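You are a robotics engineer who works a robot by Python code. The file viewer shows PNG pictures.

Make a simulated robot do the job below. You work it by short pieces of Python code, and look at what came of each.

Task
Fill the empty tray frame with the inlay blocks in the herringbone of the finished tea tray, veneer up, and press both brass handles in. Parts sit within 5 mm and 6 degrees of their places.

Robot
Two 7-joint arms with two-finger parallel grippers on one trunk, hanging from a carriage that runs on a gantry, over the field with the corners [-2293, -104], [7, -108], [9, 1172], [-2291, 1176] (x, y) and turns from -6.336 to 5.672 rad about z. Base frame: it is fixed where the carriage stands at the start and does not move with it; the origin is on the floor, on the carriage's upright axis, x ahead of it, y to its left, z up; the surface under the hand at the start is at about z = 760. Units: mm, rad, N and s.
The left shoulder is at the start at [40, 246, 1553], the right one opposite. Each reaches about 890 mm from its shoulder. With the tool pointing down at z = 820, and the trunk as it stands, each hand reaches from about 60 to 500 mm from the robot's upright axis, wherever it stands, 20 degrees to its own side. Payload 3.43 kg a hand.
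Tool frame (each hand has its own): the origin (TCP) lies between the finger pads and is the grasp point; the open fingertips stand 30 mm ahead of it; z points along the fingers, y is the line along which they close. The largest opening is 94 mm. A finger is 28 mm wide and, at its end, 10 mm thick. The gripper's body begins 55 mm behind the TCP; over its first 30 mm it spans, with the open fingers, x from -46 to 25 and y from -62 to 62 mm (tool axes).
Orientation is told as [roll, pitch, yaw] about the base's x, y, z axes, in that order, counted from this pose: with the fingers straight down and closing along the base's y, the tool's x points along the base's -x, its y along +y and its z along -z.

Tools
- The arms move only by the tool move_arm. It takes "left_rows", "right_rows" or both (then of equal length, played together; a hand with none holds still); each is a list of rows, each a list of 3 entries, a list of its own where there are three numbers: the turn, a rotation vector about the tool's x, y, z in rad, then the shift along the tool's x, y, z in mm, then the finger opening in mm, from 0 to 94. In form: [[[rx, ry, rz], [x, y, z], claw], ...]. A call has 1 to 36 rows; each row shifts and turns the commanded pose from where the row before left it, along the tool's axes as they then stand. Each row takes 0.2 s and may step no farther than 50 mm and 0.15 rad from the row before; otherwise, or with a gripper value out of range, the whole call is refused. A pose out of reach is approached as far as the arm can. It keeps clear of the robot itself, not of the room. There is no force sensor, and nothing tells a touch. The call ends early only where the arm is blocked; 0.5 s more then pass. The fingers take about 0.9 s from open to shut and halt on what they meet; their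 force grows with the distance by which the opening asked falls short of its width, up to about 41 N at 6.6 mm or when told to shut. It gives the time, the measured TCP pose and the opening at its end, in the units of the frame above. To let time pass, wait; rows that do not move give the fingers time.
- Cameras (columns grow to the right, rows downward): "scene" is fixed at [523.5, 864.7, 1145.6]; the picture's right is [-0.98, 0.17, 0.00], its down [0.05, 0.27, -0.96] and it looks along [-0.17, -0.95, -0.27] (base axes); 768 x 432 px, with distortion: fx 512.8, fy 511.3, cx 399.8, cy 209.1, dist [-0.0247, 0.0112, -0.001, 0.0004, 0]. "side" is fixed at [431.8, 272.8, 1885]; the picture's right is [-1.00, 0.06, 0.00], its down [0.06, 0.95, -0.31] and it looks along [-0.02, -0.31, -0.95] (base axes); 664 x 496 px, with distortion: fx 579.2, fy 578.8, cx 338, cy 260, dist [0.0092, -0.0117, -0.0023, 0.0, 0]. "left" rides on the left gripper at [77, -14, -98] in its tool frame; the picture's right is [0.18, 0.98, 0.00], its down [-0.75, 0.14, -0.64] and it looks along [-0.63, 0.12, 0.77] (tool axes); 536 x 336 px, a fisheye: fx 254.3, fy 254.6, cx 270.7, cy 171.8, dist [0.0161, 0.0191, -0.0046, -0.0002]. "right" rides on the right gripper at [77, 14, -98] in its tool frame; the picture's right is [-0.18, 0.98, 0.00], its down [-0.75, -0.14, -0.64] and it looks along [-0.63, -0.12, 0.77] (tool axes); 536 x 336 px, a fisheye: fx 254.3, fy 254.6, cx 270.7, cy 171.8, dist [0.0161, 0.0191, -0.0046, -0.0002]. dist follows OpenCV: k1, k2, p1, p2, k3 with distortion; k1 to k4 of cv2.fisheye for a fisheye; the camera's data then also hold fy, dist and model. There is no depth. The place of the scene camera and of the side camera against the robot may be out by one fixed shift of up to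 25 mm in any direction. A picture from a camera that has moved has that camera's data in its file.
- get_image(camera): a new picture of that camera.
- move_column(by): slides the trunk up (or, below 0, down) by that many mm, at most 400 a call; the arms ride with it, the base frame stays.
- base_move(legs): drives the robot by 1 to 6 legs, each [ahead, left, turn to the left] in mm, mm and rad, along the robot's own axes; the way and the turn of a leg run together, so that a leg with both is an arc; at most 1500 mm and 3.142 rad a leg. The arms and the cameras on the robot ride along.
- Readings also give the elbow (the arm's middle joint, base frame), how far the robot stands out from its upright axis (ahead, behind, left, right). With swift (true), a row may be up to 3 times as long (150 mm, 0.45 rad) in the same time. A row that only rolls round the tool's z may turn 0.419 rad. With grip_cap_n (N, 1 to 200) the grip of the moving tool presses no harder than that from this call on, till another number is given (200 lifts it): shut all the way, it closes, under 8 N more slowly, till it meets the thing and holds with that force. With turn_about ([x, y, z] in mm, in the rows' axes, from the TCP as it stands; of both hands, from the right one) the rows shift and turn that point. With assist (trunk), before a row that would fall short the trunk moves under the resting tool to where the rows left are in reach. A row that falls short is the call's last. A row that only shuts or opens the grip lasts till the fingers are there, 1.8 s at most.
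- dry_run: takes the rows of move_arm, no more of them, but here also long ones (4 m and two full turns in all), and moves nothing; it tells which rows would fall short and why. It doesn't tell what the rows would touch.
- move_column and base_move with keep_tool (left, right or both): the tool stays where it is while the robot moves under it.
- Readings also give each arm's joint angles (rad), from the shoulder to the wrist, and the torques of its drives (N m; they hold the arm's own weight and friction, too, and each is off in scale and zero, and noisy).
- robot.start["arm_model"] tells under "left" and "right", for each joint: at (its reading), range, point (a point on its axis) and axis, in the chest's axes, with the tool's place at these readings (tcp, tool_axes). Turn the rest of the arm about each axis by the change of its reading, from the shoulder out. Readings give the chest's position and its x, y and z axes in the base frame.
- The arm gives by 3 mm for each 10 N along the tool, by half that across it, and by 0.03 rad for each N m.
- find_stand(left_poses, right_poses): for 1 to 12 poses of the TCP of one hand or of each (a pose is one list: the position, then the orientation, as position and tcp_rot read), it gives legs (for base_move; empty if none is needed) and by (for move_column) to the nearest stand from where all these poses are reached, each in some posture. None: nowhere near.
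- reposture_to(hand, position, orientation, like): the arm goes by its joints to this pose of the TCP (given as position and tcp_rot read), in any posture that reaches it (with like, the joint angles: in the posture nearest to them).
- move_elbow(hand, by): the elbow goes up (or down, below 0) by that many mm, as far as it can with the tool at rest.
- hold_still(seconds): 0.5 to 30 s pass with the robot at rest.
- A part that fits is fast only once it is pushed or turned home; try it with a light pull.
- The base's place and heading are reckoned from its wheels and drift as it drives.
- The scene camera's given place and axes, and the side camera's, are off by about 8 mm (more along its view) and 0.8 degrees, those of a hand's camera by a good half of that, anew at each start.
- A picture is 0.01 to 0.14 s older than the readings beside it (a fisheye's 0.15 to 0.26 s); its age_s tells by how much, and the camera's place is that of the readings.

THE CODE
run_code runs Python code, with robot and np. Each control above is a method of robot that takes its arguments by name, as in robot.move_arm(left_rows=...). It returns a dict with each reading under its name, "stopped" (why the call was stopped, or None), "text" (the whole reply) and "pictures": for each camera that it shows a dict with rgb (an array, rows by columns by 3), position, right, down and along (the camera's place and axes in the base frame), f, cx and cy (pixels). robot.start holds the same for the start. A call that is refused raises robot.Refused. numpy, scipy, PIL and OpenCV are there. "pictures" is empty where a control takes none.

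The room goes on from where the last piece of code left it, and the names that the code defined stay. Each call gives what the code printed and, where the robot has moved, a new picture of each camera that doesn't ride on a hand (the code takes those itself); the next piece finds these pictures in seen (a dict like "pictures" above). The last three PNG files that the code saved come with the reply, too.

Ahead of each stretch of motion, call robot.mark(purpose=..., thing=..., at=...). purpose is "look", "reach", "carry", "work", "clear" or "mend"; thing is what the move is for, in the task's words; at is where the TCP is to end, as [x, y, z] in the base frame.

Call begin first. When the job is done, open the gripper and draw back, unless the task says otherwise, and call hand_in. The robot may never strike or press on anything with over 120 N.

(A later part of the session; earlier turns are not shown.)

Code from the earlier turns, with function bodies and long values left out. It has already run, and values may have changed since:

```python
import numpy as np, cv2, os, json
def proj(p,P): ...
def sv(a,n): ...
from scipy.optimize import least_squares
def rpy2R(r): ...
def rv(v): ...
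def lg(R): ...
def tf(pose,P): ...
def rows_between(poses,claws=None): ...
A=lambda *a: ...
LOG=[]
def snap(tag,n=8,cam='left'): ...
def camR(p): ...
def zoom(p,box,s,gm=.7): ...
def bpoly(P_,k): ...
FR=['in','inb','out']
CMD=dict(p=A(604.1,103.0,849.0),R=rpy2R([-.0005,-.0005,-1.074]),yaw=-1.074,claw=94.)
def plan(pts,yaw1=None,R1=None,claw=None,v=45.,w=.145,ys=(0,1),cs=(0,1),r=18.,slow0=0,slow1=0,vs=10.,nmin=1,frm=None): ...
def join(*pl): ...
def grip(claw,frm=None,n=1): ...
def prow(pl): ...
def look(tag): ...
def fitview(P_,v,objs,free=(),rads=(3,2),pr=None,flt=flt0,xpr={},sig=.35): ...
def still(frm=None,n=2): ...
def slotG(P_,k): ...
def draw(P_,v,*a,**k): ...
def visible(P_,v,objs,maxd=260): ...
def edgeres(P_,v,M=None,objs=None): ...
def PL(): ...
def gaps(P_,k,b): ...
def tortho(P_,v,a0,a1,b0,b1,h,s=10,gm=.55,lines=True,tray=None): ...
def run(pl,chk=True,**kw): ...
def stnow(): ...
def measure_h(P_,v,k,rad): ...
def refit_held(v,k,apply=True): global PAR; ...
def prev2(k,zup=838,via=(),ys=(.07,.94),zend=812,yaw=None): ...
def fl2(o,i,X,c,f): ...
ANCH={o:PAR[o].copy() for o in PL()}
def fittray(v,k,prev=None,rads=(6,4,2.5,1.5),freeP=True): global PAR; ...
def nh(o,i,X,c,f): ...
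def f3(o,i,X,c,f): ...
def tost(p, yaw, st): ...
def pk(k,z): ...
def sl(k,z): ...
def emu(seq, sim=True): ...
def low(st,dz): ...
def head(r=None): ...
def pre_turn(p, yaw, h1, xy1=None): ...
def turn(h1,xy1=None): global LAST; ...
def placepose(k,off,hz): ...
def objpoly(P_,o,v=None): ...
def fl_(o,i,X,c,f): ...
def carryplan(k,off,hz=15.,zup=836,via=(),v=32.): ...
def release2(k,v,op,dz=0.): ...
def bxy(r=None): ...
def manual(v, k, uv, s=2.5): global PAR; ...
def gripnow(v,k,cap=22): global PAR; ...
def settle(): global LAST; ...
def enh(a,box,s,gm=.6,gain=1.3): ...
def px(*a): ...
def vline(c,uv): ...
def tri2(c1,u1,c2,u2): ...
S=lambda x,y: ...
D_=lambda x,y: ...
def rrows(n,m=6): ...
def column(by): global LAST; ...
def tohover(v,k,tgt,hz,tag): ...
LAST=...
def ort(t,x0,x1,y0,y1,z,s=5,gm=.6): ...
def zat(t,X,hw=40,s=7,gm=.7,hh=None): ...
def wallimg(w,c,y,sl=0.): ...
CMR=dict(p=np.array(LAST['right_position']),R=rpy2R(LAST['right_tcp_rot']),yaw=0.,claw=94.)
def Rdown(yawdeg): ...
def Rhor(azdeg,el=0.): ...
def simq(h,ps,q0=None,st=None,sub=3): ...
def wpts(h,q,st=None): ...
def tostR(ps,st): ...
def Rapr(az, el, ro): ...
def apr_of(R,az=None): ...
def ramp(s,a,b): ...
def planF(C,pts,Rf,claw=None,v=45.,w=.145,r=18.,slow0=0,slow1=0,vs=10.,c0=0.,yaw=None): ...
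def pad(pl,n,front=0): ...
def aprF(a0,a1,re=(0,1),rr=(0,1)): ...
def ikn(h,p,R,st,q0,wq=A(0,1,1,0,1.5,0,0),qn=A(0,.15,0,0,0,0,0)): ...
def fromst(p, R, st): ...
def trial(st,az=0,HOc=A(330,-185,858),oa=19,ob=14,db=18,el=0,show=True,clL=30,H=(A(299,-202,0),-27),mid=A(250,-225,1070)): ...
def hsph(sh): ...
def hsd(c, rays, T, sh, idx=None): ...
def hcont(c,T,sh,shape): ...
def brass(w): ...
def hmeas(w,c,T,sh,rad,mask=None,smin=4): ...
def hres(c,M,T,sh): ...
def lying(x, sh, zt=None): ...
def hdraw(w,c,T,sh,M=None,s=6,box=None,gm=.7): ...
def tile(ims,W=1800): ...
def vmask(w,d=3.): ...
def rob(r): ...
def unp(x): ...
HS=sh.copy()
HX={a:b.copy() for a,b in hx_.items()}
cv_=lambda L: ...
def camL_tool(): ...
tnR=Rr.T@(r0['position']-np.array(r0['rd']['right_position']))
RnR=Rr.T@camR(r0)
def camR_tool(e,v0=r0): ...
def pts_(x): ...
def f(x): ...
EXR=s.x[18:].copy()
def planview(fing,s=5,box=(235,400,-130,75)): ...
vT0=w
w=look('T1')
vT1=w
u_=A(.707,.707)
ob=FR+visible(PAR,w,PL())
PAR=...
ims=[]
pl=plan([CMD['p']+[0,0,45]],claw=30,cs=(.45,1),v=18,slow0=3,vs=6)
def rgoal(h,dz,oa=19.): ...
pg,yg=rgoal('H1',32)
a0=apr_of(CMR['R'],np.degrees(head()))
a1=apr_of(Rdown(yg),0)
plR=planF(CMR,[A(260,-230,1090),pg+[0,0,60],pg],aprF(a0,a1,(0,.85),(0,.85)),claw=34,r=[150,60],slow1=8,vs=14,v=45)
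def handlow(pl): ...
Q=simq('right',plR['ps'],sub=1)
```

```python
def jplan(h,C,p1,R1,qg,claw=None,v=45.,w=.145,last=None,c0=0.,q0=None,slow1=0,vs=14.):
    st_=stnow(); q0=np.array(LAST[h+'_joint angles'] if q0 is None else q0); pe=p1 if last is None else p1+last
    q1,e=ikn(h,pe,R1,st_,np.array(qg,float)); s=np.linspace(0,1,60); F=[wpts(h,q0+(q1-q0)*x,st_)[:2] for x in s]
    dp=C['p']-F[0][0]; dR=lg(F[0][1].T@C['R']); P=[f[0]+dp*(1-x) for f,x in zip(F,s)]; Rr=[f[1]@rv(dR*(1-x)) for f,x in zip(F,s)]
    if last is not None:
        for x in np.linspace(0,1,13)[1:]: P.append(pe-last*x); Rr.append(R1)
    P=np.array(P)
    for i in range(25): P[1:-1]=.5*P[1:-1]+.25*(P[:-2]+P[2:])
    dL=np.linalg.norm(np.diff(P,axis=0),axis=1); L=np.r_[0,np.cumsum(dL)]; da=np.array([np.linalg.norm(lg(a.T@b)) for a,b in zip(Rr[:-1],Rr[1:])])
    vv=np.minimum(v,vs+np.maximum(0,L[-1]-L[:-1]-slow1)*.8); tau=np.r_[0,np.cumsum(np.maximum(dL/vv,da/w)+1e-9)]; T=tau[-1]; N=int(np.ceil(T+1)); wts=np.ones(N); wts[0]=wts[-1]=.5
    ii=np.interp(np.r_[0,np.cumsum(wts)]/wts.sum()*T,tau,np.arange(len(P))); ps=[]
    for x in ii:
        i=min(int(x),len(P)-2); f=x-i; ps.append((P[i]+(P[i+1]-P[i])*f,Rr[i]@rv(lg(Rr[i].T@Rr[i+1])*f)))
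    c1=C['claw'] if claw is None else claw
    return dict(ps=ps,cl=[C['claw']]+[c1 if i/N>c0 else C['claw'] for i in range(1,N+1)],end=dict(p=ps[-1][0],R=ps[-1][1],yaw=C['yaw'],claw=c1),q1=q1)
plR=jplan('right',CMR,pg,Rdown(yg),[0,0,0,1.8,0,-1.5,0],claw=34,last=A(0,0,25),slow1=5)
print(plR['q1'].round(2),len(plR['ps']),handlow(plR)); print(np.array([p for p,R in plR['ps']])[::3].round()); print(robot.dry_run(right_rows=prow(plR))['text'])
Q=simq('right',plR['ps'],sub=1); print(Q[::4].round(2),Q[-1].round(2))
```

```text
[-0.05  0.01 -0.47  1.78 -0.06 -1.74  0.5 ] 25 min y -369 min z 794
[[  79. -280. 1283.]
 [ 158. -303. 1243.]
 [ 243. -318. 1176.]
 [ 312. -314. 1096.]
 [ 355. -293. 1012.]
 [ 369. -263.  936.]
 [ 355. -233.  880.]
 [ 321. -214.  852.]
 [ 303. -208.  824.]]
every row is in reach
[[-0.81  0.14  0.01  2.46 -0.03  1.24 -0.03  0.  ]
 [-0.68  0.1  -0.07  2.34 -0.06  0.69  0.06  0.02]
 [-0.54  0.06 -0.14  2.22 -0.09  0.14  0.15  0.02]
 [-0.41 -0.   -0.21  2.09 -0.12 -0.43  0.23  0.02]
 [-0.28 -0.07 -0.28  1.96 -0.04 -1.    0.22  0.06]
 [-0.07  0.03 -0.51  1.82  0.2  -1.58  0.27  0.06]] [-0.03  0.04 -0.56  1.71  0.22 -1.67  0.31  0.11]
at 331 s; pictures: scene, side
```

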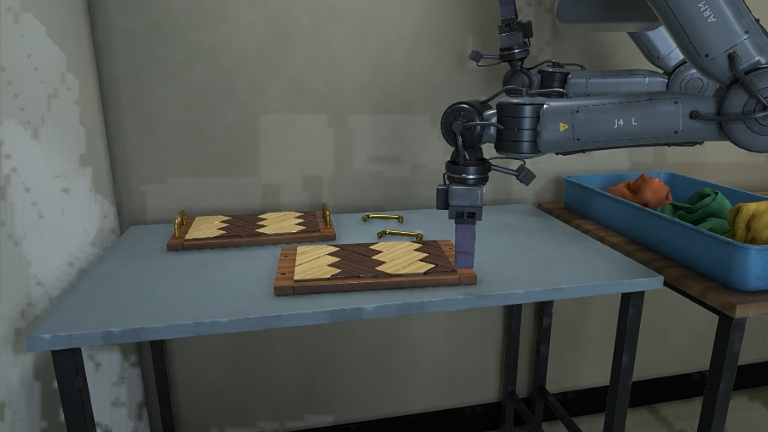

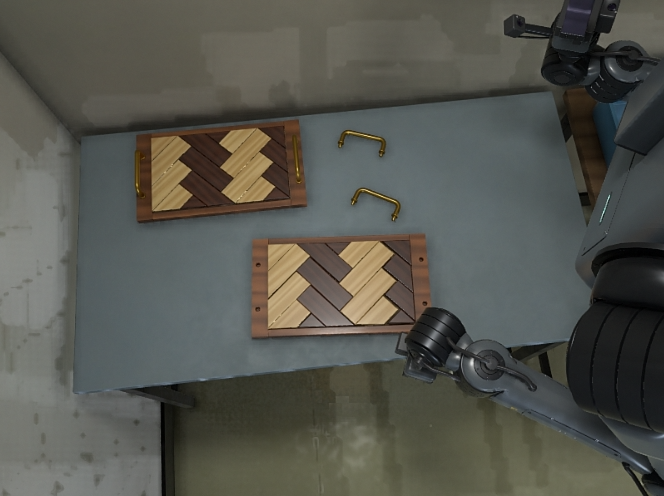

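```python
sdy=snap('SDy',8,'side'); scy=snap('SCy',8,'scene')
def run2(pL=None,pR=None,fL=0,fR=0,chk=True,**kw):
    global LAST
    n=max((len(pL['ps'])-1+fL) if pL else 0,(len(pR['ps'])-1+fR) if pR else 0); a={}
    if pL: a['left_rows']=prow(pad(pL,n,fL))
    if pR: a['right_rows']=prow(pad(pR,n,fR))
    if chk:
        if n<=36: t=robot.dry_run(**a)['text']
        else:
            idx=sorted(set(list(range(0,n+1,2))+[n])); t=robot.dry_run(**{h+'_rows':rows_between([pad(p,n,f)['ps'][i] for i in idx],[pad(p,n,f)['cl'][i] for i in idx]) for h,p,f in(('left',pL,fL),('right',pR,fR)) if p})['text']
        if 'every row' not in t: raise RuntimeError(t)
    for i in range(0,n,36):
        LAST=robot.move_arm(**{h:r[i:i+36] for h,r in a.items()},**kw)
        if LAST['stopped'] or 'short' in LAST['text']: print(LAST['text']); raise RuntimeError('stopped')
    for h,p,C in(('left',pL,CMD),('right',pR,CMR)):
        if p:
            C.update(p['end']); e=np.array(LAST[h+'_position'])-C['p']; er=lg(rpy2R(LAST[h+'_tcp_rot'])@C['R'].T)
            print(h,'rows',n,'t',LAST['t'],'cmd',C['p'].round(1),'err',e.round(1),er.round(3),'w',LAST[h+'_gripper_width'],'q',LAST[h+'_joint angles'],'tq',LAST[h+'_joint torques'],'chest z',LAST['chest position'][2])
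    LOG.append((LAST['t'],dict(CMD),{k_:v_ for k_,v_ in LAST.items() if k_ not in('pictures','text')}))
def lookR(tag):
    w=snap(tag,8,'right'); w['cmd']=dict(CMR); Rt=rpy2R(w['rd']['right_tcp_rot']); Rt2=camR(w)@RnR.T; Rt=Rt@rv(lg(Rt.T@Rt2)/2); w['T0']=((np.array(w['rd']['right_position'])+w['position']-Rt@tnR)/2,Rt); return w
robot.mark(purpose='reach',thing='brass handle',at=[float(x) for x in pg-[0,0,32]])
run2(pR=join(plR,still(plR['end'],2)))
r1=lookR('R1'); cRt=camR_tool(EXR)
def intool(T,Tt): return Tt[1].T@(T[0]-Tt[0]),Tt[1].T@T[1]
sv(hdraw(r1,cRt,intool(lying(HX['H1'],HS),r1['T0']),HS,s=3,box=(0,0,536,336)),'a.png')
```

```text
right rows 26 t 336.2 cmd [ 303.4 -208.2  823.8] err [-0.5 -0.7 -0.6] [ 0.001 -0.    -0.004] w 34.2 q [-0.031, 0.037, -0.552, 1.707, 0.194, -1.66, 0.326] tq [7.65, -4.27, 0.39, 8.59, 0.09, 0.37, -0.39] chest z 1350.8
at 336 s; pictures: scene, side, a.png
```

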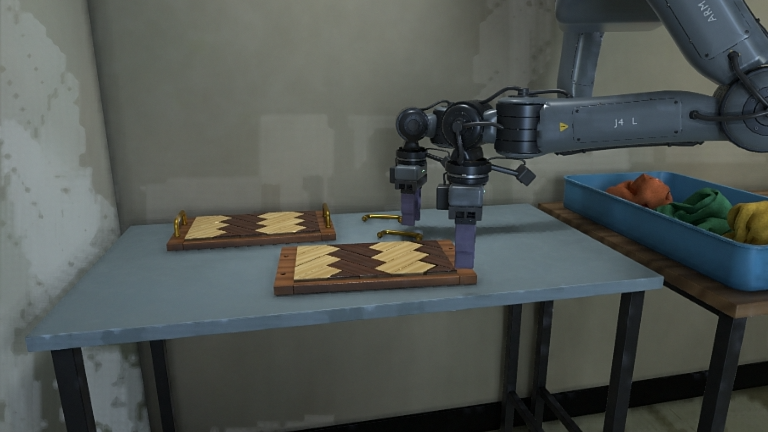

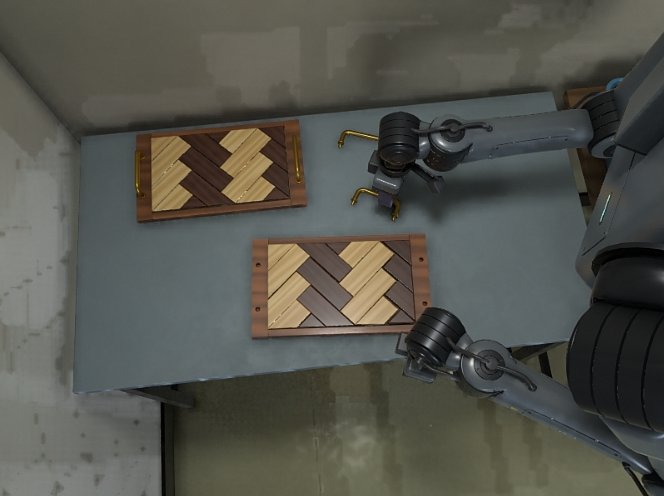

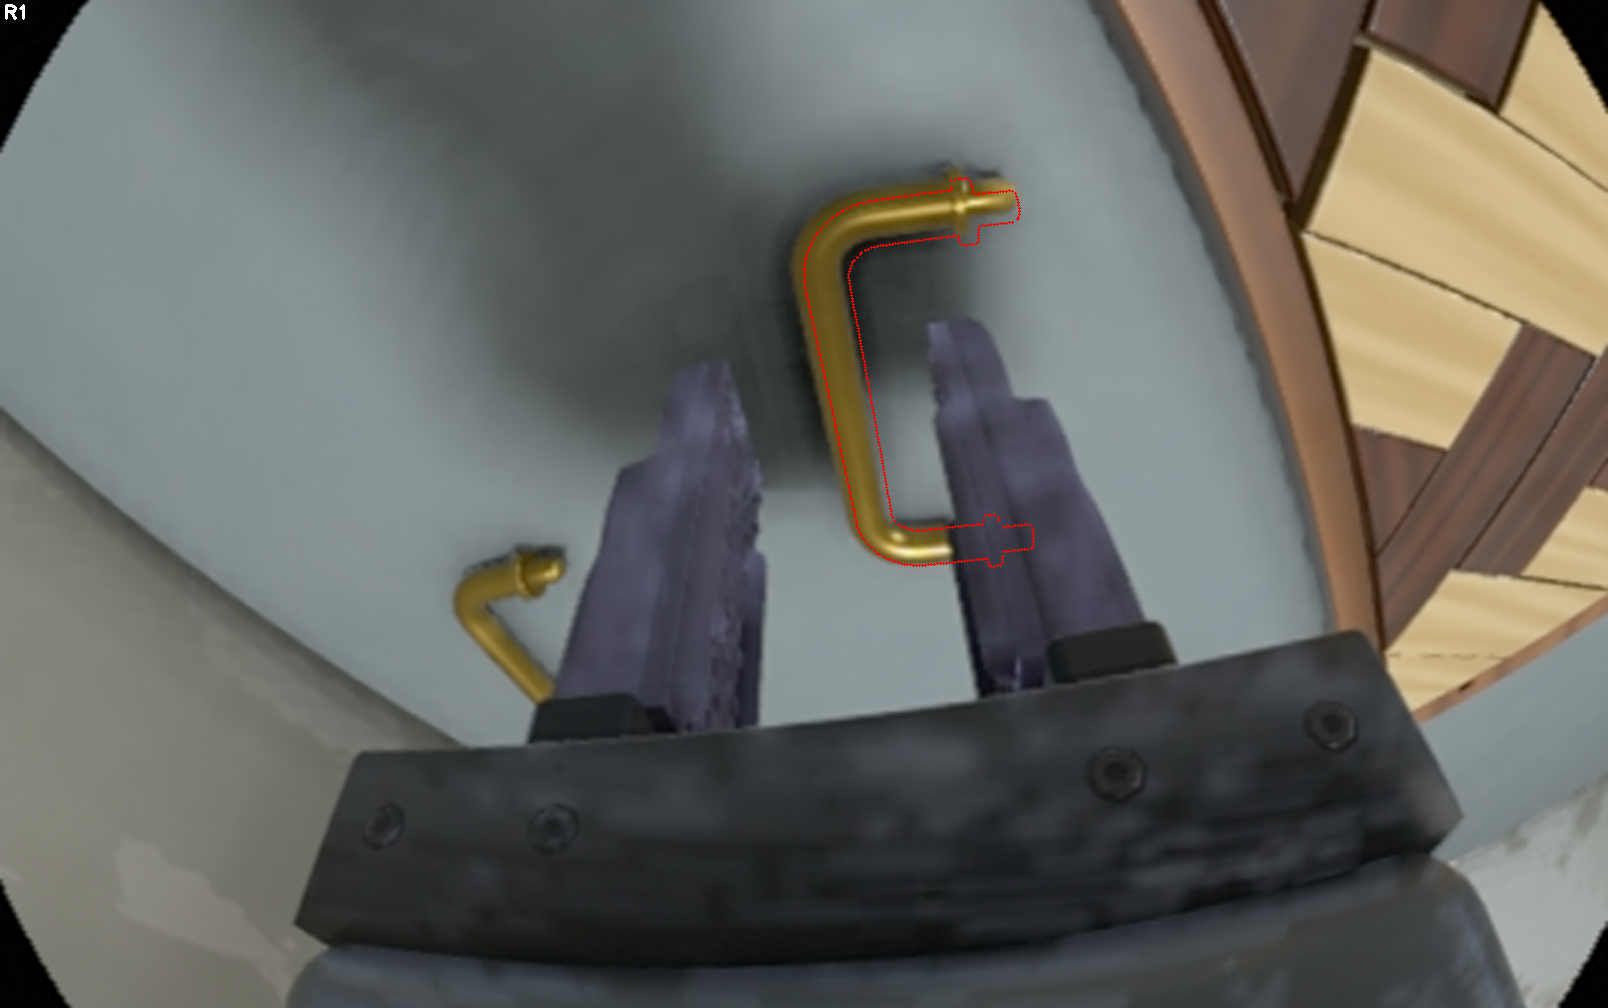

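```python
def fmask(w,d=3):
    f=w['rgbf']; g=cv2.GaussianBlur(f,(0,0),.8); m=((g[...,2]-g[...,1])>np.maximum(5,.12*g[...,1]))&(g[...,0]>g[...,1]-6)
    m=cv2.morphologyEx(m.astype(np.uint8),cv2.MORPH_OPEN,np.ones((3,3))); m=cv2.dilate(m,cv2.getStructuringElement(cv2.MORPH_ELLIPSE,(2*d+1,2*d+1)))==0
    m[238:]=False; return m
def mv(T,x): return T[0]+x[:3],rv(x[3:])@T[1]
def hfit(obs,T0,sig,rads=(5,3,1.8,1.2),x0=None,bias=-.35,smin=4,extra=None):
    # obs: list of (view,camera,mask); all in one frame of reference. T0 with sig is the prior
    x=np.zeros(6) if x0 is None else np.array(x0,float)
    for rad in rads:
        MS=[hmeas(w,c,mv(T0,x),HS,rad,m,smin) for w,c,m in obs]
        def f(x):
            T=mv(T0,x); r=[rob((hres(c,M,T,HS)-bias)/max(.35,rad/5))*.5 for (w,c,m),M in zip(obs,MS)]
            return np.r_[np.concatenate(r),x/sig,extra(T) if extra else []]
        s=least_squares(f,x,x_scale='jac',max_nfev=10); x=s.x
    T=mv(T0,x); sdv=np.sqrt(np.diag(np.linalg.inv(s.jac.T@s.jac)))
    print('fit',x.round(3),'sd',sdv.round(3),[(len(M['uv']),round(float(np.median(np.abs(hres(c,M,T,HS)-bias))),2)) for (w,c,m),M in zip(obs,MS) if len(M['uv'])]); return T,MS
T0_=intool(lying(HX['H1'],HS),r1['T0']); Th,MS=hfit([(r1,cRt,fmask(r1))],T0_,A(4,4,4,.02,.012,.03))
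print(Th[0].round(2),Th[1].round(3)); sv(hdraw(r1,cRt,Th,HS,MS[0],s=7),'a.png')
print(proj(cRt,A(13.3,-34.2/2-1.3,29.5)[None])*3+1,proj(cRt,A(13.3,34.2/2+1.3,29.5)[None])*3+1)
```

```text
fit [ 3.92  -1.513 -4.075  0.014  0.021  0.001] sd [0.174 0.046 0.397 0.011 0.004 0.002] [(373, 0.14)]
[-15.8   -1.06  53.98] [[-1.     0.02   0.   ]
 [ 0.001  0.055  0.998]
 [ 0.02   0.998 -0.055]]
[[725.41523456 362.07871656]] [[930.25128969 326.85141773]]
at 336 s; pictures: a.png
```

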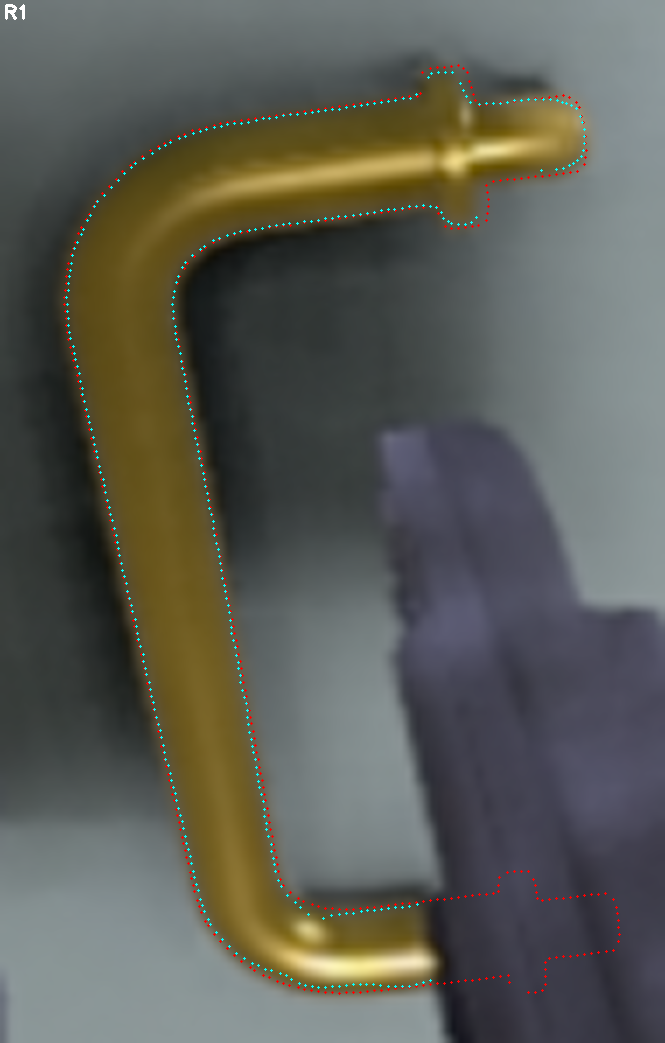

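```python
Tb,MS=hfit([(r1,cRt,fmask(r1))],T0_,A(4,4,4,.008,.003,.03),rads=(1.8,1.2),x0=[3.5,-1.5,-3,.01,.01,0]); print(Tb[0].round(2),Tb[1].round(3))
d=A((Th[0][0]+Tb[0][0])/2+19,(Th[0][1]+Tb[0][1])/2,30.6); print(d)
pg=CMR['p']+CMR['R']@d; Rk=CMR['R'].copy()
pl=planF(CMR,[np.r_[pg[:2],pg[2]+16],pg],lambda s:Rk,claw=26,v=12,r=6,slow1=3,vs=3.5)
run2(pR=join(pl,still(pl['end'],3)))
r2=lookR('R2'); T1_=(Th[0]-d,Th[1]); Th2,MS=hfit([(r2,cRt,fmask(r2))],T1_,A(3,3,3,.015,.012,.02),rads=(4,2.5,1.5,1.2))
print(Th2[0].round(2),Th2[1].round(3)); sv(hdraw(r2,cRt,Th2,HS,MS[0],s=5,box=(200,20,400,230)),'a.png')
```

```text
fit [ 3.233 -1.625 -2.522  0.003  0.003  0.   ] sd [0.139 0.046 0.315 0.007 0.003 0.002] [(382, 0.21)]
[-16.48  -1.17  55.53] [[-1.     0.002  0.002]
 [ 0.003  0.066  0.998]
 [ 0.002  0.998 -0.066]]
[ 2.85918722 -1.11612834 30.6       ]
right rows 8 t 337.9 cmd [ 300.4 -208.   793.2] err [-0.8 -0.1 -0.6] [ 0.003 -0.001 -0.004] w 26.6 q [-0.044, 0.024, -0.539, 1.628, 0.19, -1.576, 0.318] tq [7.39, -4.39, 0.35, 8.55, 0.13, 0.3, -0.27] chest z 1350.8
fit [ 0.057 -0.935  1.231  0.001  0.001  0.001] sd [0.153 0.04  0.271 0.007 0.003 0.001] [(403, 0.13)]
[-18.6   -0.88  24.61] [[-1.     0.021 -0.001]
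 [ 0.     0.054  0.999]
 [ 0.021  0.998 -0.054]]
at 338 s; pictures: scene, side, a.png
```

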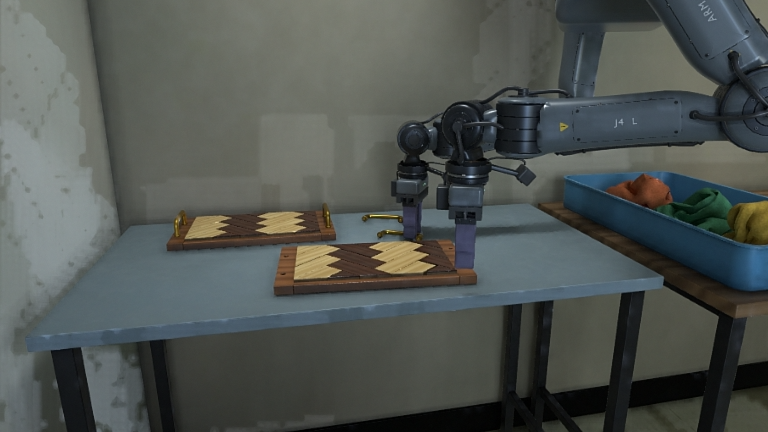

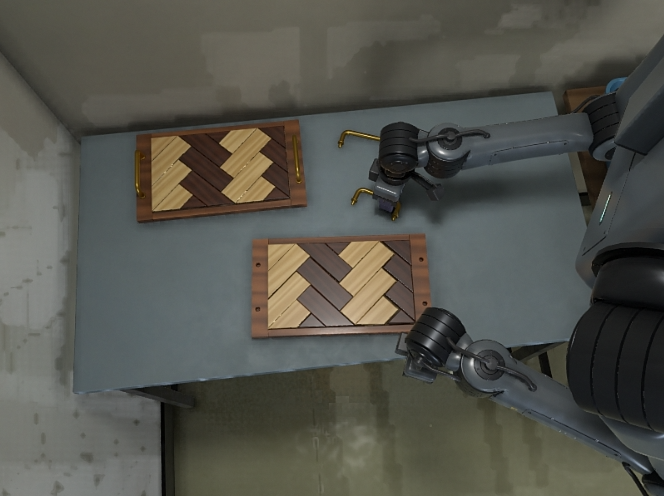

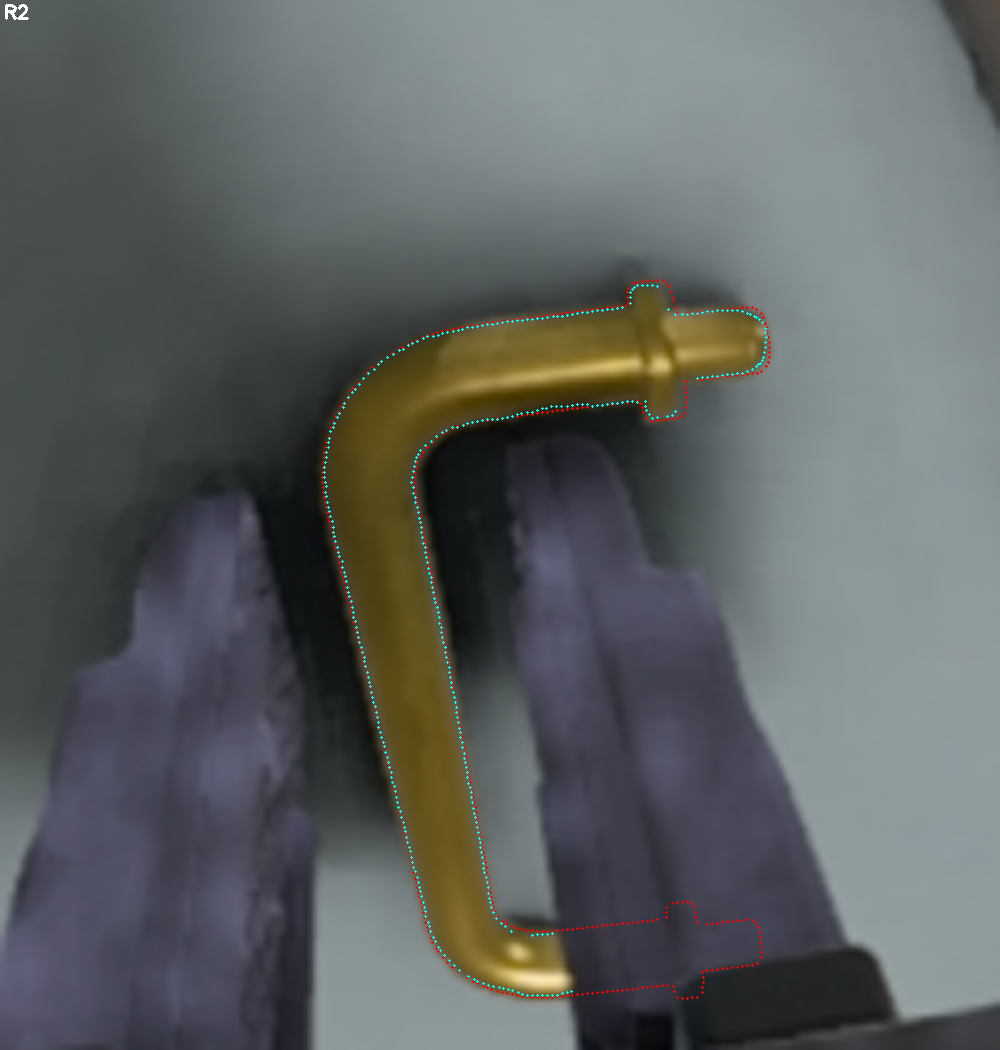

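```python
pl=planF(CMR,[CMR['p']+CMR['R']@A(0,-.6,2.2)],lambda s:Rk,v=4)
run2(pR=join(pl,grip(0,pl['end']),still(dict(pl['end'],claw=0),1)),grip_cap_n=30)
r3=lookR('R3'); Th3,MS=hfit([(r3,cRt,fmask(r3))],(Th2[0]+[0,.9,-1],Th2[1]),A(3,3,3,.03,.012,.02),rads=(3,2,1.5,1.2))
print(Th3[0].round(2),Th3[1].round(3)); sv(hdraw(r3,cRt,Th3,HS,MS[0],s=5,box=(200,20,400,230)),'a.png')
```

```text
right rows 3 t 340.0 cmd [ 300.1 -208.5  791. ] err [-0.7 -0.2 -1.1] [ 0.003 -0.001 -0.004] w 8.9 q [-0.044, 0.024, -0.538, 1.621, 0.188, -1.569, 0.316] tq [8.19, -4.37, 0.13, 8.38, 0.09, 0.23, -0.33] chest z 1350.8
fit [ 0.232 -0.165 -2.051  0.005 -0.003  0.006] sd [0.154 0.063 0.345 0.007 0.003 0.002] [(242, 0.14)]
[-18.37  -0.14  21.56] [[-1.     0.018 -0.007]
 [-0.006  0.049  0.999]
 [ 0.018  0.999 -0.049]]
at 340 s; pictures: scene, side, a.png
```

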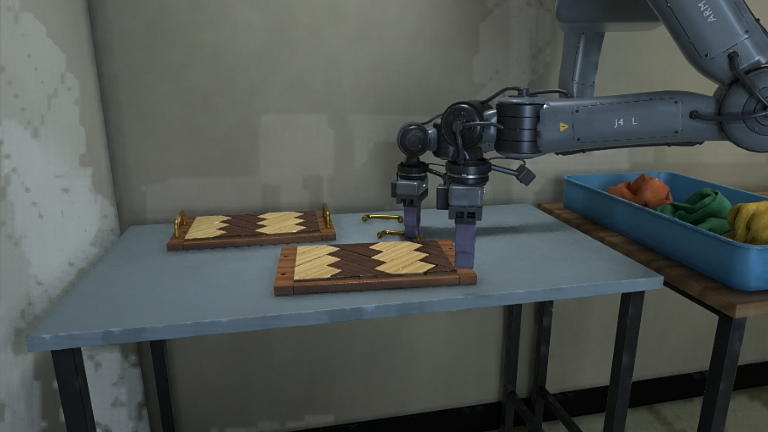

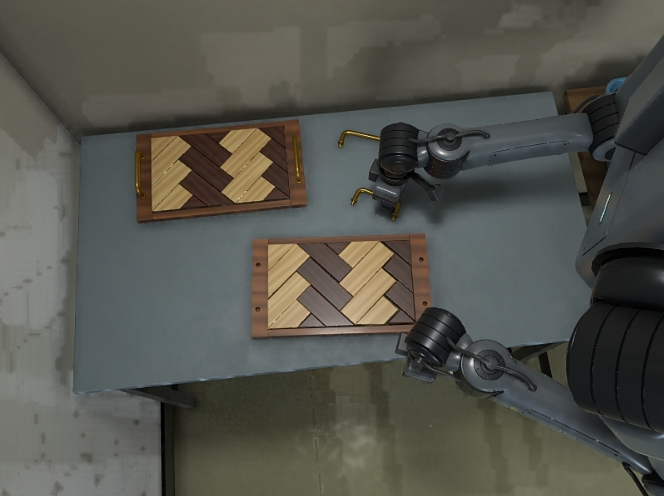

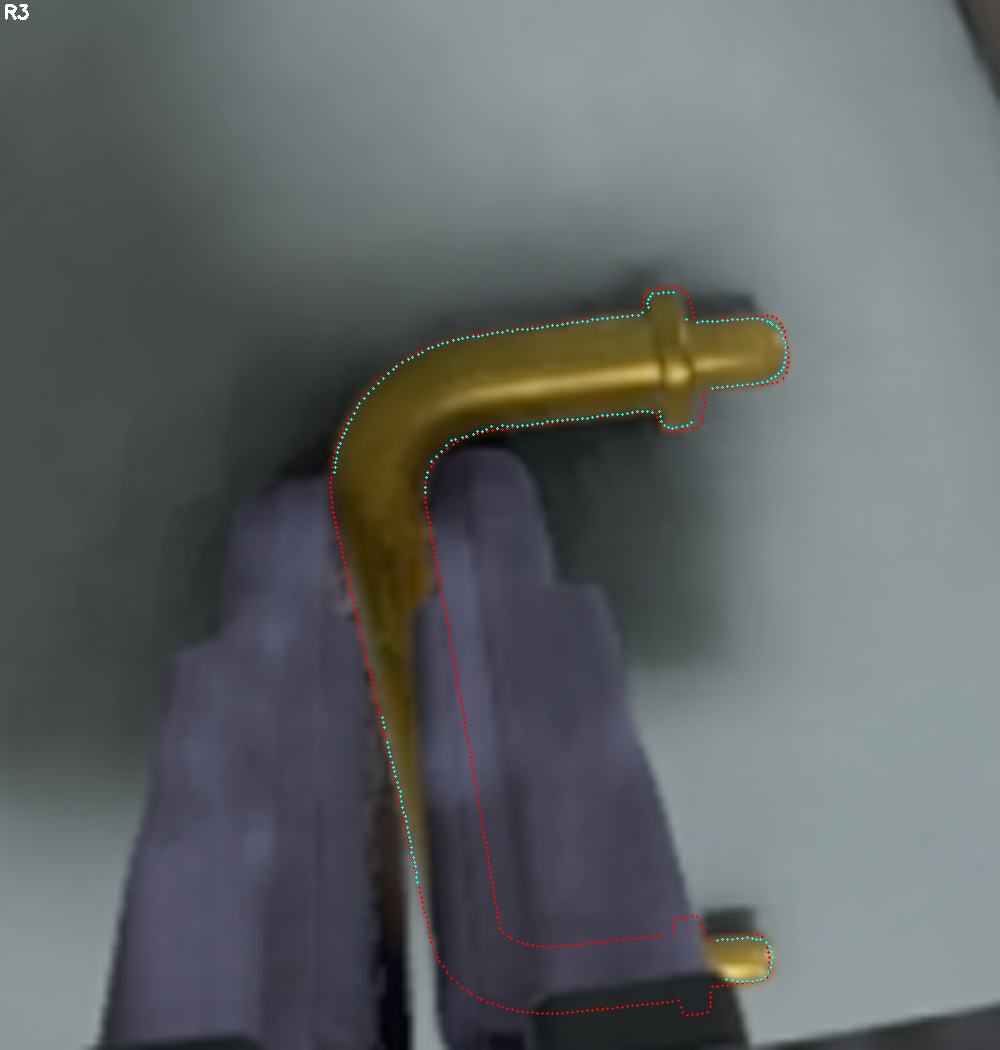

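```python
RV=[r1,r2,r3]; RM=[fmask(w) for w in RV]; TT=[Th,Th2,Th3]
RMS=[hmeas(w,cRt,T,HS,1.5,m) for w,T,m in zip(RV,TT,RM)]
def jf(x,pitch_sd=.006,Ssd=.25):
    sh=x[:8]; zt_=x[8]; r=[]
    for i,w in enumerate(RV):
        xy=x[9:12] if i<2 else x[12:15]; Tt=(w['T0'][0]+x[18+3*i:21+3*i],w['T0'][1]@rv(np.r_[x[15:17],0]))
        r.append(rob((hres(cRt,RMS[i],intool(lying(xy,sh,zt_),Tt),sh)-x[17])/.35)*.5)
    return np.r_[np.concatenate(r),(sh-HS)/A(Ssd,.3,1,1.5,.5,.3,.3,1),x[15:17]/pitch_sd,(x[17]+.35)/.2,x[18:]/np.tile([.5,.5,.25],3)]
for ps_,ss_ in((.006,.25),(.02,.25),(.006,2.)):
    x0=np.r_[HS,764,HX['H1'],HX['H1'],0,0,-.35,np.zeros(9)]
    s=least_squares(jf,x0,x_scale='jac',max_nfev=25,args=(ps_,ss_)); x=s.x; sdv=np.sqrt(np.diag(np.linalg.inv(s.jac.T@s.jac)))
    Tt=(r3['T0'][0]+x[24:27],r3['T0'][1]@rv(np.r_[x[15:17],0])); T=intool(lying(x[12:15],x[:8],x[8]),Tt)
    print(x[:8].round(2),'zt',x[8].round(2),sdv[8].round(2),'tilt',x[15:17].round(4),'bias',x[17].round(2),'cost',round(s.cost,1),'in tool',T[0].round(2),x[18:].round(2)[2::3])
sv(tile([zoom(w,(225,85,335,150),8,.45) for w in(r2,r3)]+[zat(snap('SCz',8,'scene'),[303,-208,770],30,14,.6,hh=18)]),'a.png')
```

```text
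[44.27  4.8  12.19 32.19  3.18  6.71  3.36  9.41] zt 762.16 0.89 tilt [-0.0002  0.0005] bias -0.42 cost 42.5 in tool [-19.99  -0.32  24.34] [-0.25  0.41 -0.17]
[44.27  4.81 12.19 32.2   3.18  6.72  3.36  9.41] zt 762.09 1.07 tilt [-0.0004  0.0012] bias -0.42 cost 42.5 in tool [-20.02  -0.33  24.4 ] [-0.24  0.41 -0.17]
[45.    4.87 12.4  32.67  3.2   6.81  3.4   9.56] zt 760.18 1.59 tilt [ 0.0005 -0.0008] bias -0.42 cost 41.7 in tool [-21.49  -0.48  26.22] [-0.14  0.37 -0.22]
at 340 s; pictures: a.png
```

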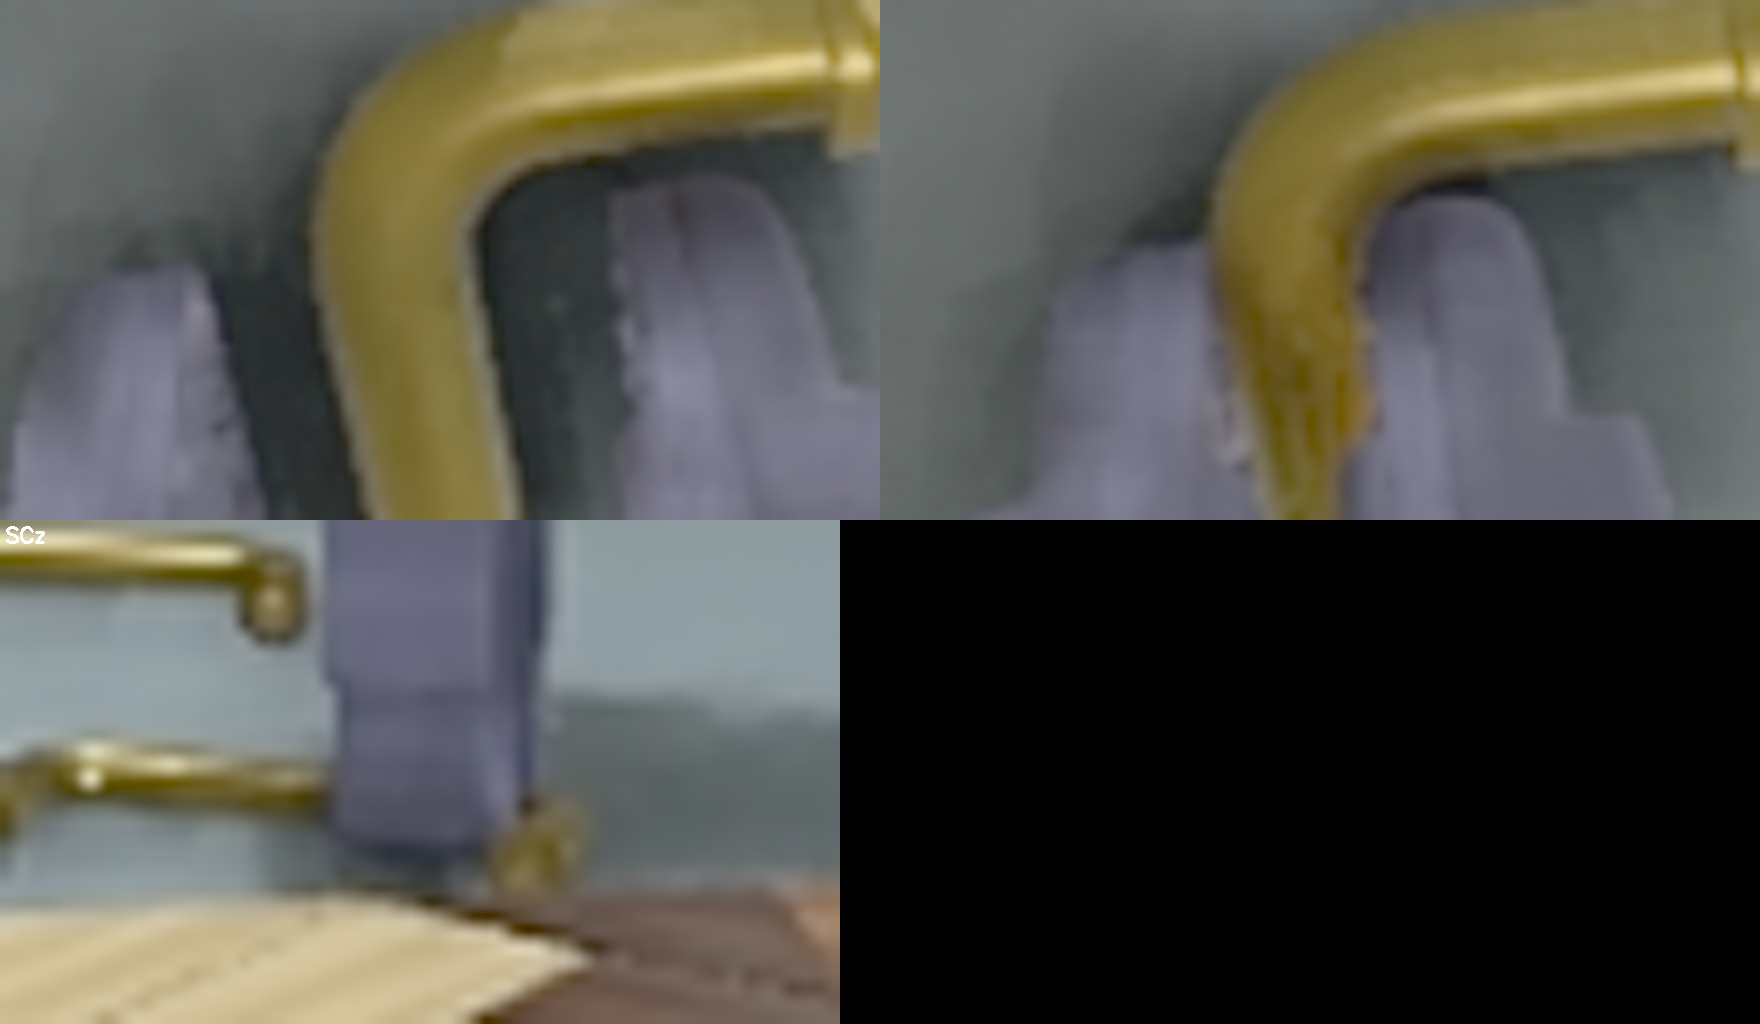

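```python
HS=A(44.4,4.82,12.2,32.3,3.2,6.73,3.37,9.45); BIAS=-.42
hfit.__defaults__=((5,3,1.8,1.2),None,BIAS,4,None)
Th3,MS=hfit([(r3,cRt,fmask(r3))],(A(-20.2,-.3,24.7),rv([-.012,-.018,0])@Th3[1]),A(2,2,2,.01,.004,.01),rads=(1.5,1.2)); print(Th3[0].round(2),Th3[1].round(3))
HOc=A(330,-185,850)
robot.mark(purpose='carry',thing='brass handle',at=[305.,-205.,850.])
pl=planF(CMR,[CMR['p']+[0,0,22]],lambda s:Rk,v=8); run2(pR=join(pl,still(pl['end'],2)))
r4=lookR('R4'); Th4,MS=hfit([(r4,cRt,fmask(r4))],Th3,A(2,2,2,.03,.02,.02),rads=(2.5,1.5,1.2)); print(Th4[0].round(2),Th4[1].round(3))
sv(hdraw(r4,cRt,Th3,HS,MS[0],s=5,box=(200,20,400,230)),'a.png')
```

```text
fit [-0.049 -0.049 -0.172  0.003 -0.001 -0.001] sd [0.128 0.059 0.3   0.006 0.003 0.002] [(253, 0.11)]
[-20.25  -0.35  24.53] [[-1.    -0.001 -0.005]
 [-0.005  0.059  0.998]
 [-0.001  0.998 -0.059]]
right rows 6 t 341.3 cmd [ 300.1 -208.5  813. ] err [-1.3 -1.1  0.2] [ 0.001 -0.    -0.004] w 8.9 q [-0.04, 0.037, -0.55, 1.688, 0.194, -1.634, 0.323] tq [8.07, -4.75, 0.48, 7.62, 0.03, 0.37, -0.35] chest z 1350.8
fit [ 0.015 -0.009  0.149 -0.002 -0.003  0.001] sd [0.15  0.063 0.356 0.007 0.004 0.002] [(247, 0.13)]
[-20.23  -0.36  24.68] [[-1.    -0.005 -0.005]
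 [-0.005  0.061  0.998]
 [-0.005  0.998 -0.061]]
at 341 s; pictures: scene, side, a.png
```

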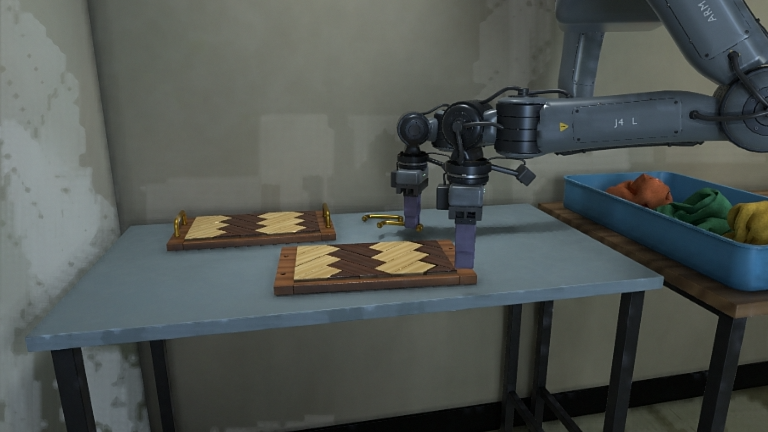

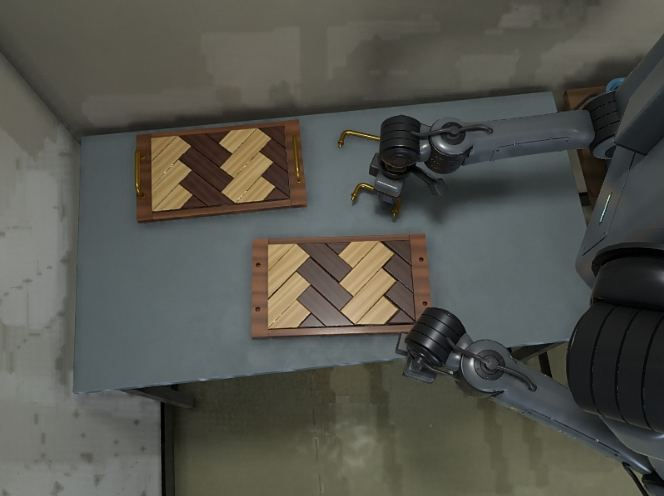

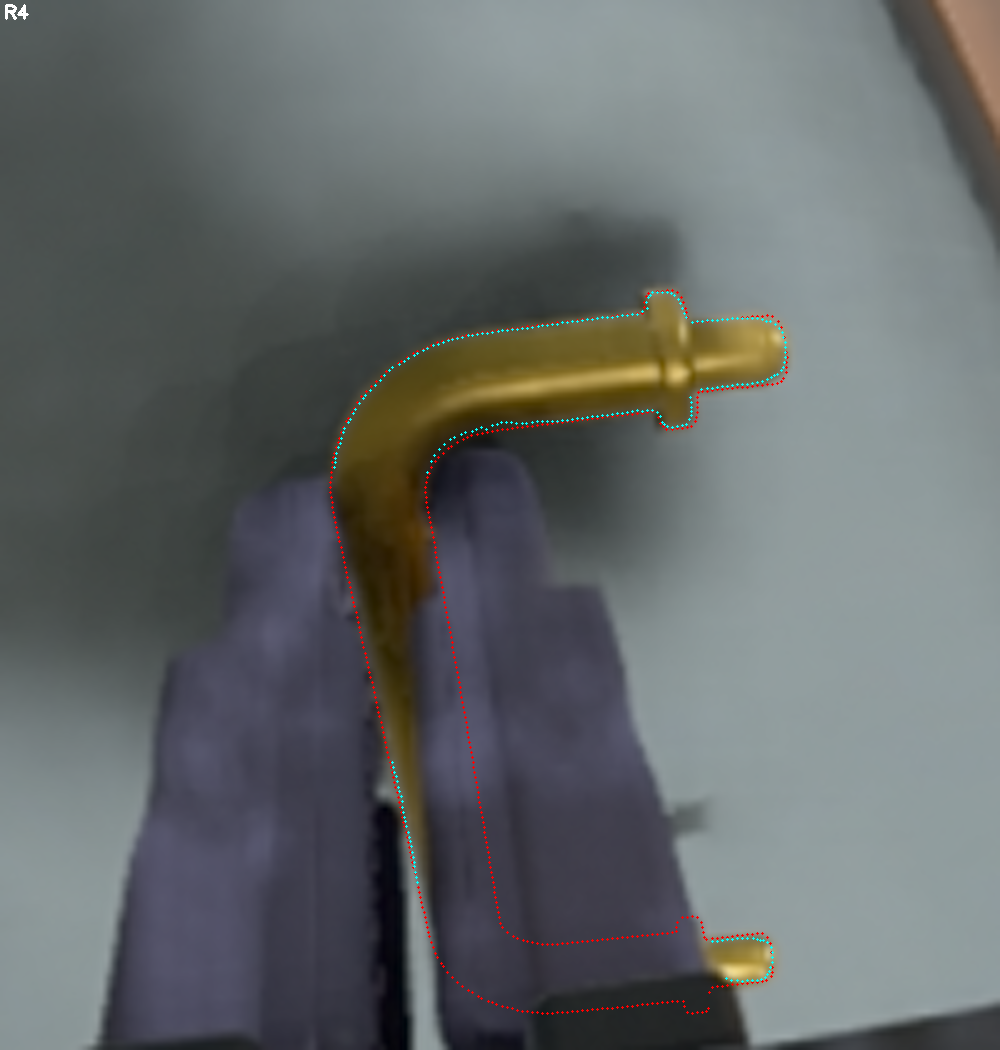

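```python
RH=np.c_[A(0,1,0),A(1,0,0),A(0,0,-1)]
def hpoints(): 
    S,rt,Rb,Hc,tc,rc,rp,Lp=HS; return np.array([(g*S,0,z) for g in(-1,1) for z in(0,Hc,Hc+Lp)])
def hoplan(Th):
    Rt=RH@Th[1].T; pt=HOc-Rt@Th[0]; a1=apr_of(Rt); a0=apr_of(CMR['R'],a1[0])
    pR=planF(CMR,[np.r_[CMR['p'][:2]*.8+pt[:2]*.2,pt[2]-6],pt],aprF(a0,a1,(.12,1),(.03,.9)),r=30,w=.14)
    X=np.array([p+(Th[0]+hpoints()@Th[1].T)@R.T for p,R in pR['ps']]); print('right',pt.round(1),a1.round(1),len(pR['ps']),handlow(pR),'handle z',X[...,2].min(1).round(),'y max',X[...,1].max().round())
    return pR
pR=hoplan(Th4)
eL=np.array(LAST['left_position'])-CMD['p']; pLh=HOc+A(0,28,44)-eL
pL=plan([A(320,-40,888),pLh],np.radians(90),claw=26,ys=(0,.85),r=80,slow1=12,vs=12,w=.14); print(len(pL['ps']))
fL=max(0,len(pR['ps'])+2-len(pL['ps'])); n=len(pL['ps'])-1+fL
print(fL,n,robot.dry_run(left_rows=prow(pad(pL,n,fL)),right_rows=prow(pad(pR,n)))['text'])
Q=simq('right',pR['ps'],sub=1)
for q in Q[::3].tolist()+[Q[-1]]: W_=wpts('right',np.array(q[:7]))[2]; print(np.round(q,2),W_[3].round(),W_[4].round(),W_[5].round())
print(simq('left',pL['ps'],sub=1)[-1].round(2))
```

```text
right [ 305.3 -205.1  848.2] [-0.3 -3.5 -0.3] 22 min y -305 min z 783 handle z [788. 790. 792. 792. 792. 792. 793. 791. 789. 788. 786. 785. 784. 784. 785. 786. 789. 792. 796. 801. 806. 808.] y max -131.0
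19
5 23 every row is in reach
[-0.04  0.04 -0.54  1.7   0.17 -1.64  0.28  0.17] [ -61. -214. 1011.] [ 223. -200. 1000.] [ 300. -208. 1005.]
[-0.13  0.07 -0.5   1.8   0.01 -1.48  0.05  0.04] [ -93. -212. 1011.] [ 191. -208. 1002.] [ 269. -208. 1008.]
[-0.21  0.21 -0.53  1.89 -0.1  -1.19 -0.09  0.05] [-137. -240. 1018.] [ 146. -221.  997.] [ 223. -208.  999.]
[-0.18  0.44 -0.73  1.93  0.07 -0.86 -0.28  0.02] [-162. -306. 1036.] [ 107. -226.  984.] [ 183. -207.  979.]
[-0.16  0.55 -0.89  1.89  0.31 -0.53 -0.6   0.04] [-172. -334. 1049.] [  73. -219.  961.] [ 149. -207.  950.]
[-0.15  0.57 -1.    1.8   0.48 -0.18 -0.91  0.02] [-173. -339. 1052.] [  50. -211.  930.] [ 126. -207.  913.]
[-0.12  0.53 -1.08  1.64  0.63  0.16 -1.18  0.02] [-163. -331. 1045.] [  40. -201.  893.] [ 115. -205.  871.]
[-0.12  0.45 -1.07  1.48  0.71  0.43 -1.15  0.02] [-151. -308. 1034.] [  43. -190.  862.] [ 116. -204.  837.]
[ 0.14  0.01 -0.81  1.75  0.39 -1.86  2.49  0.08]
at 341 s; pictures: scene, side
```

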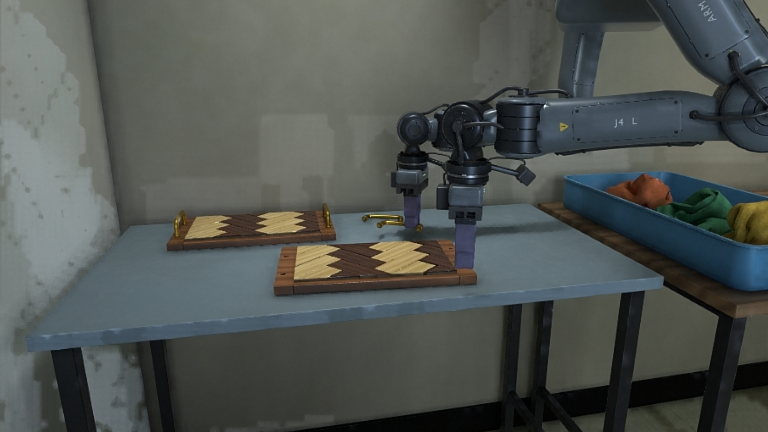

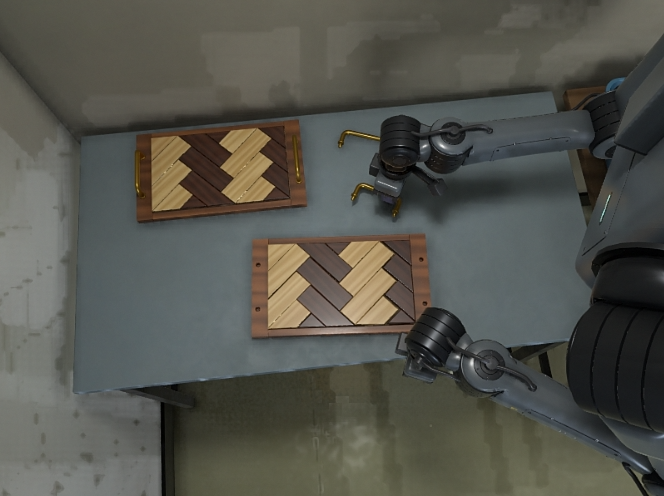

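```python
HOc=A(330,-192,850)
def hoplan(Th,re=(.12,1),rr=(.03,.9),f0=.15,pr=True,zup=2):
    Rt=RH@Th[1].T; pt=HOc-Rt@Th[0]; a1=apr_of(Rt); a0=apr_of(CMR['R'],a1[0]); F=aprF(a0,a1,re,rr); p0=CMR['p'].copy(); N=80; ps=[]
    sm=lambda x:1-(1-x)**2
    e0=lg(F(0).T@CMR['R'])
    for s_ in np.linspace(0,1,N+1):
        ps.append((np.r_[p0[:2]+(pt[:2]-p0[:2])*s_,p0[2]+(pt[2]-p0[2])*sm(ramp(s_,0,.6))],F(s_)@rv(e0*(1-s_))))
    d=np.array([max(np.linalg.norm(b[0]-a[0])/25,np.linalg.norm(lg(a[1].T@b[1]))/.143) for a,b in zip(ps[:-1],ps[1:])]); tau=np.r_[0,np.cumsum(d)]; n=int(np.ceil(tau[-1]+1)); wts=np.ones(n); wts[0]=wts[-1]=.5
    out=[]
    for x in np.interp(np.r_[0,np.cumsum(wts)]/wts.sum()*tau[-1],tau,np.arange(N+1)):
        i=min(int(x),N-1); f=x-i; out.append((ps[i][0]+(ps[i+1][0]-ps[i][0])*f,ps[i][1]@rv(lg(ps[i][1].T@ps[i+1][1])*f)))
    pR=dict(ps=out,cl=[CMR['claw']]*len(out),end=dict(CMR,p=out[-1][0],R=out[-1][1]))
    X=np.array([p+(Th[0]+hpoints()@Th[1].T)@R.T for p,R in out]); Q=simq('right',out,sub=1); E=np.array([wpts('right',q[:7])[2][3] for q in Q])
    if pr: print(re,rr,len(out),handlow(pR),'handle z min after row 3',X[3:,:,2].min().round(),'y max',X[...,1].max().round(),'elbow y',E[:,1].min().round(),Q[-1].round(2),'J2 min',Q[:,1].min().round(2))
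    return pR
for re_,rr_ in [((0,1),(0,1)),((0,.85),(.15,1)),((0,.8),(.25,1)),((0,.9),(.1,1)),((0,.7),(.3,1))]: hoplan(Th4,re_,rr_)
```

```text
(0, 1) (0, 1) 21 min y -309 min z 783 handle z min after row 3 795.0 y max -134.0 elbow y -323.0 [-0.15  0.44 -1.    1.49  0.65  0.45 -1.17  0.01] J2 min 0.05
(0, 0.85) (0.15, 1) 22 min y -309 min z 778 handle z min after row 3 797.0 y max -135.0 elbow y -294.0 [-0.19  0.42 -0.92  1.5   0.57  0.47 -1.22  0.12] J2 min 0.05
(0, 0.8) (0.25, 1) 23 min y -309 min z 773 handle z min after row 3 799.0 y max -135.0 elbow y -282.0 [-0.23  0.4  -0.84  1.51  0.49  0.49 -1.27  0.11] J2 min 0.05
(0, 0.9) (0.1, 1) 22 min y -309 min z 779 handle z min after row 3 796.0 y max -135.0 elbow y -303.0 [-0.17  0.43 -0.95  1.49  0.6   0.46 -1.2   0.11] J2 min 0.05
(0, 0.7) (0.3, 1) 24 min y -309 min z 755 handle z min after row 3 798.0 y max -135.0 elbow y -270.0 [-0.27  0.37 -0.77  1.52  0.4   0.51 -1.32  0.11] J2 min 0.04
at 341 s; pictures: none, as the robot has not moved
```

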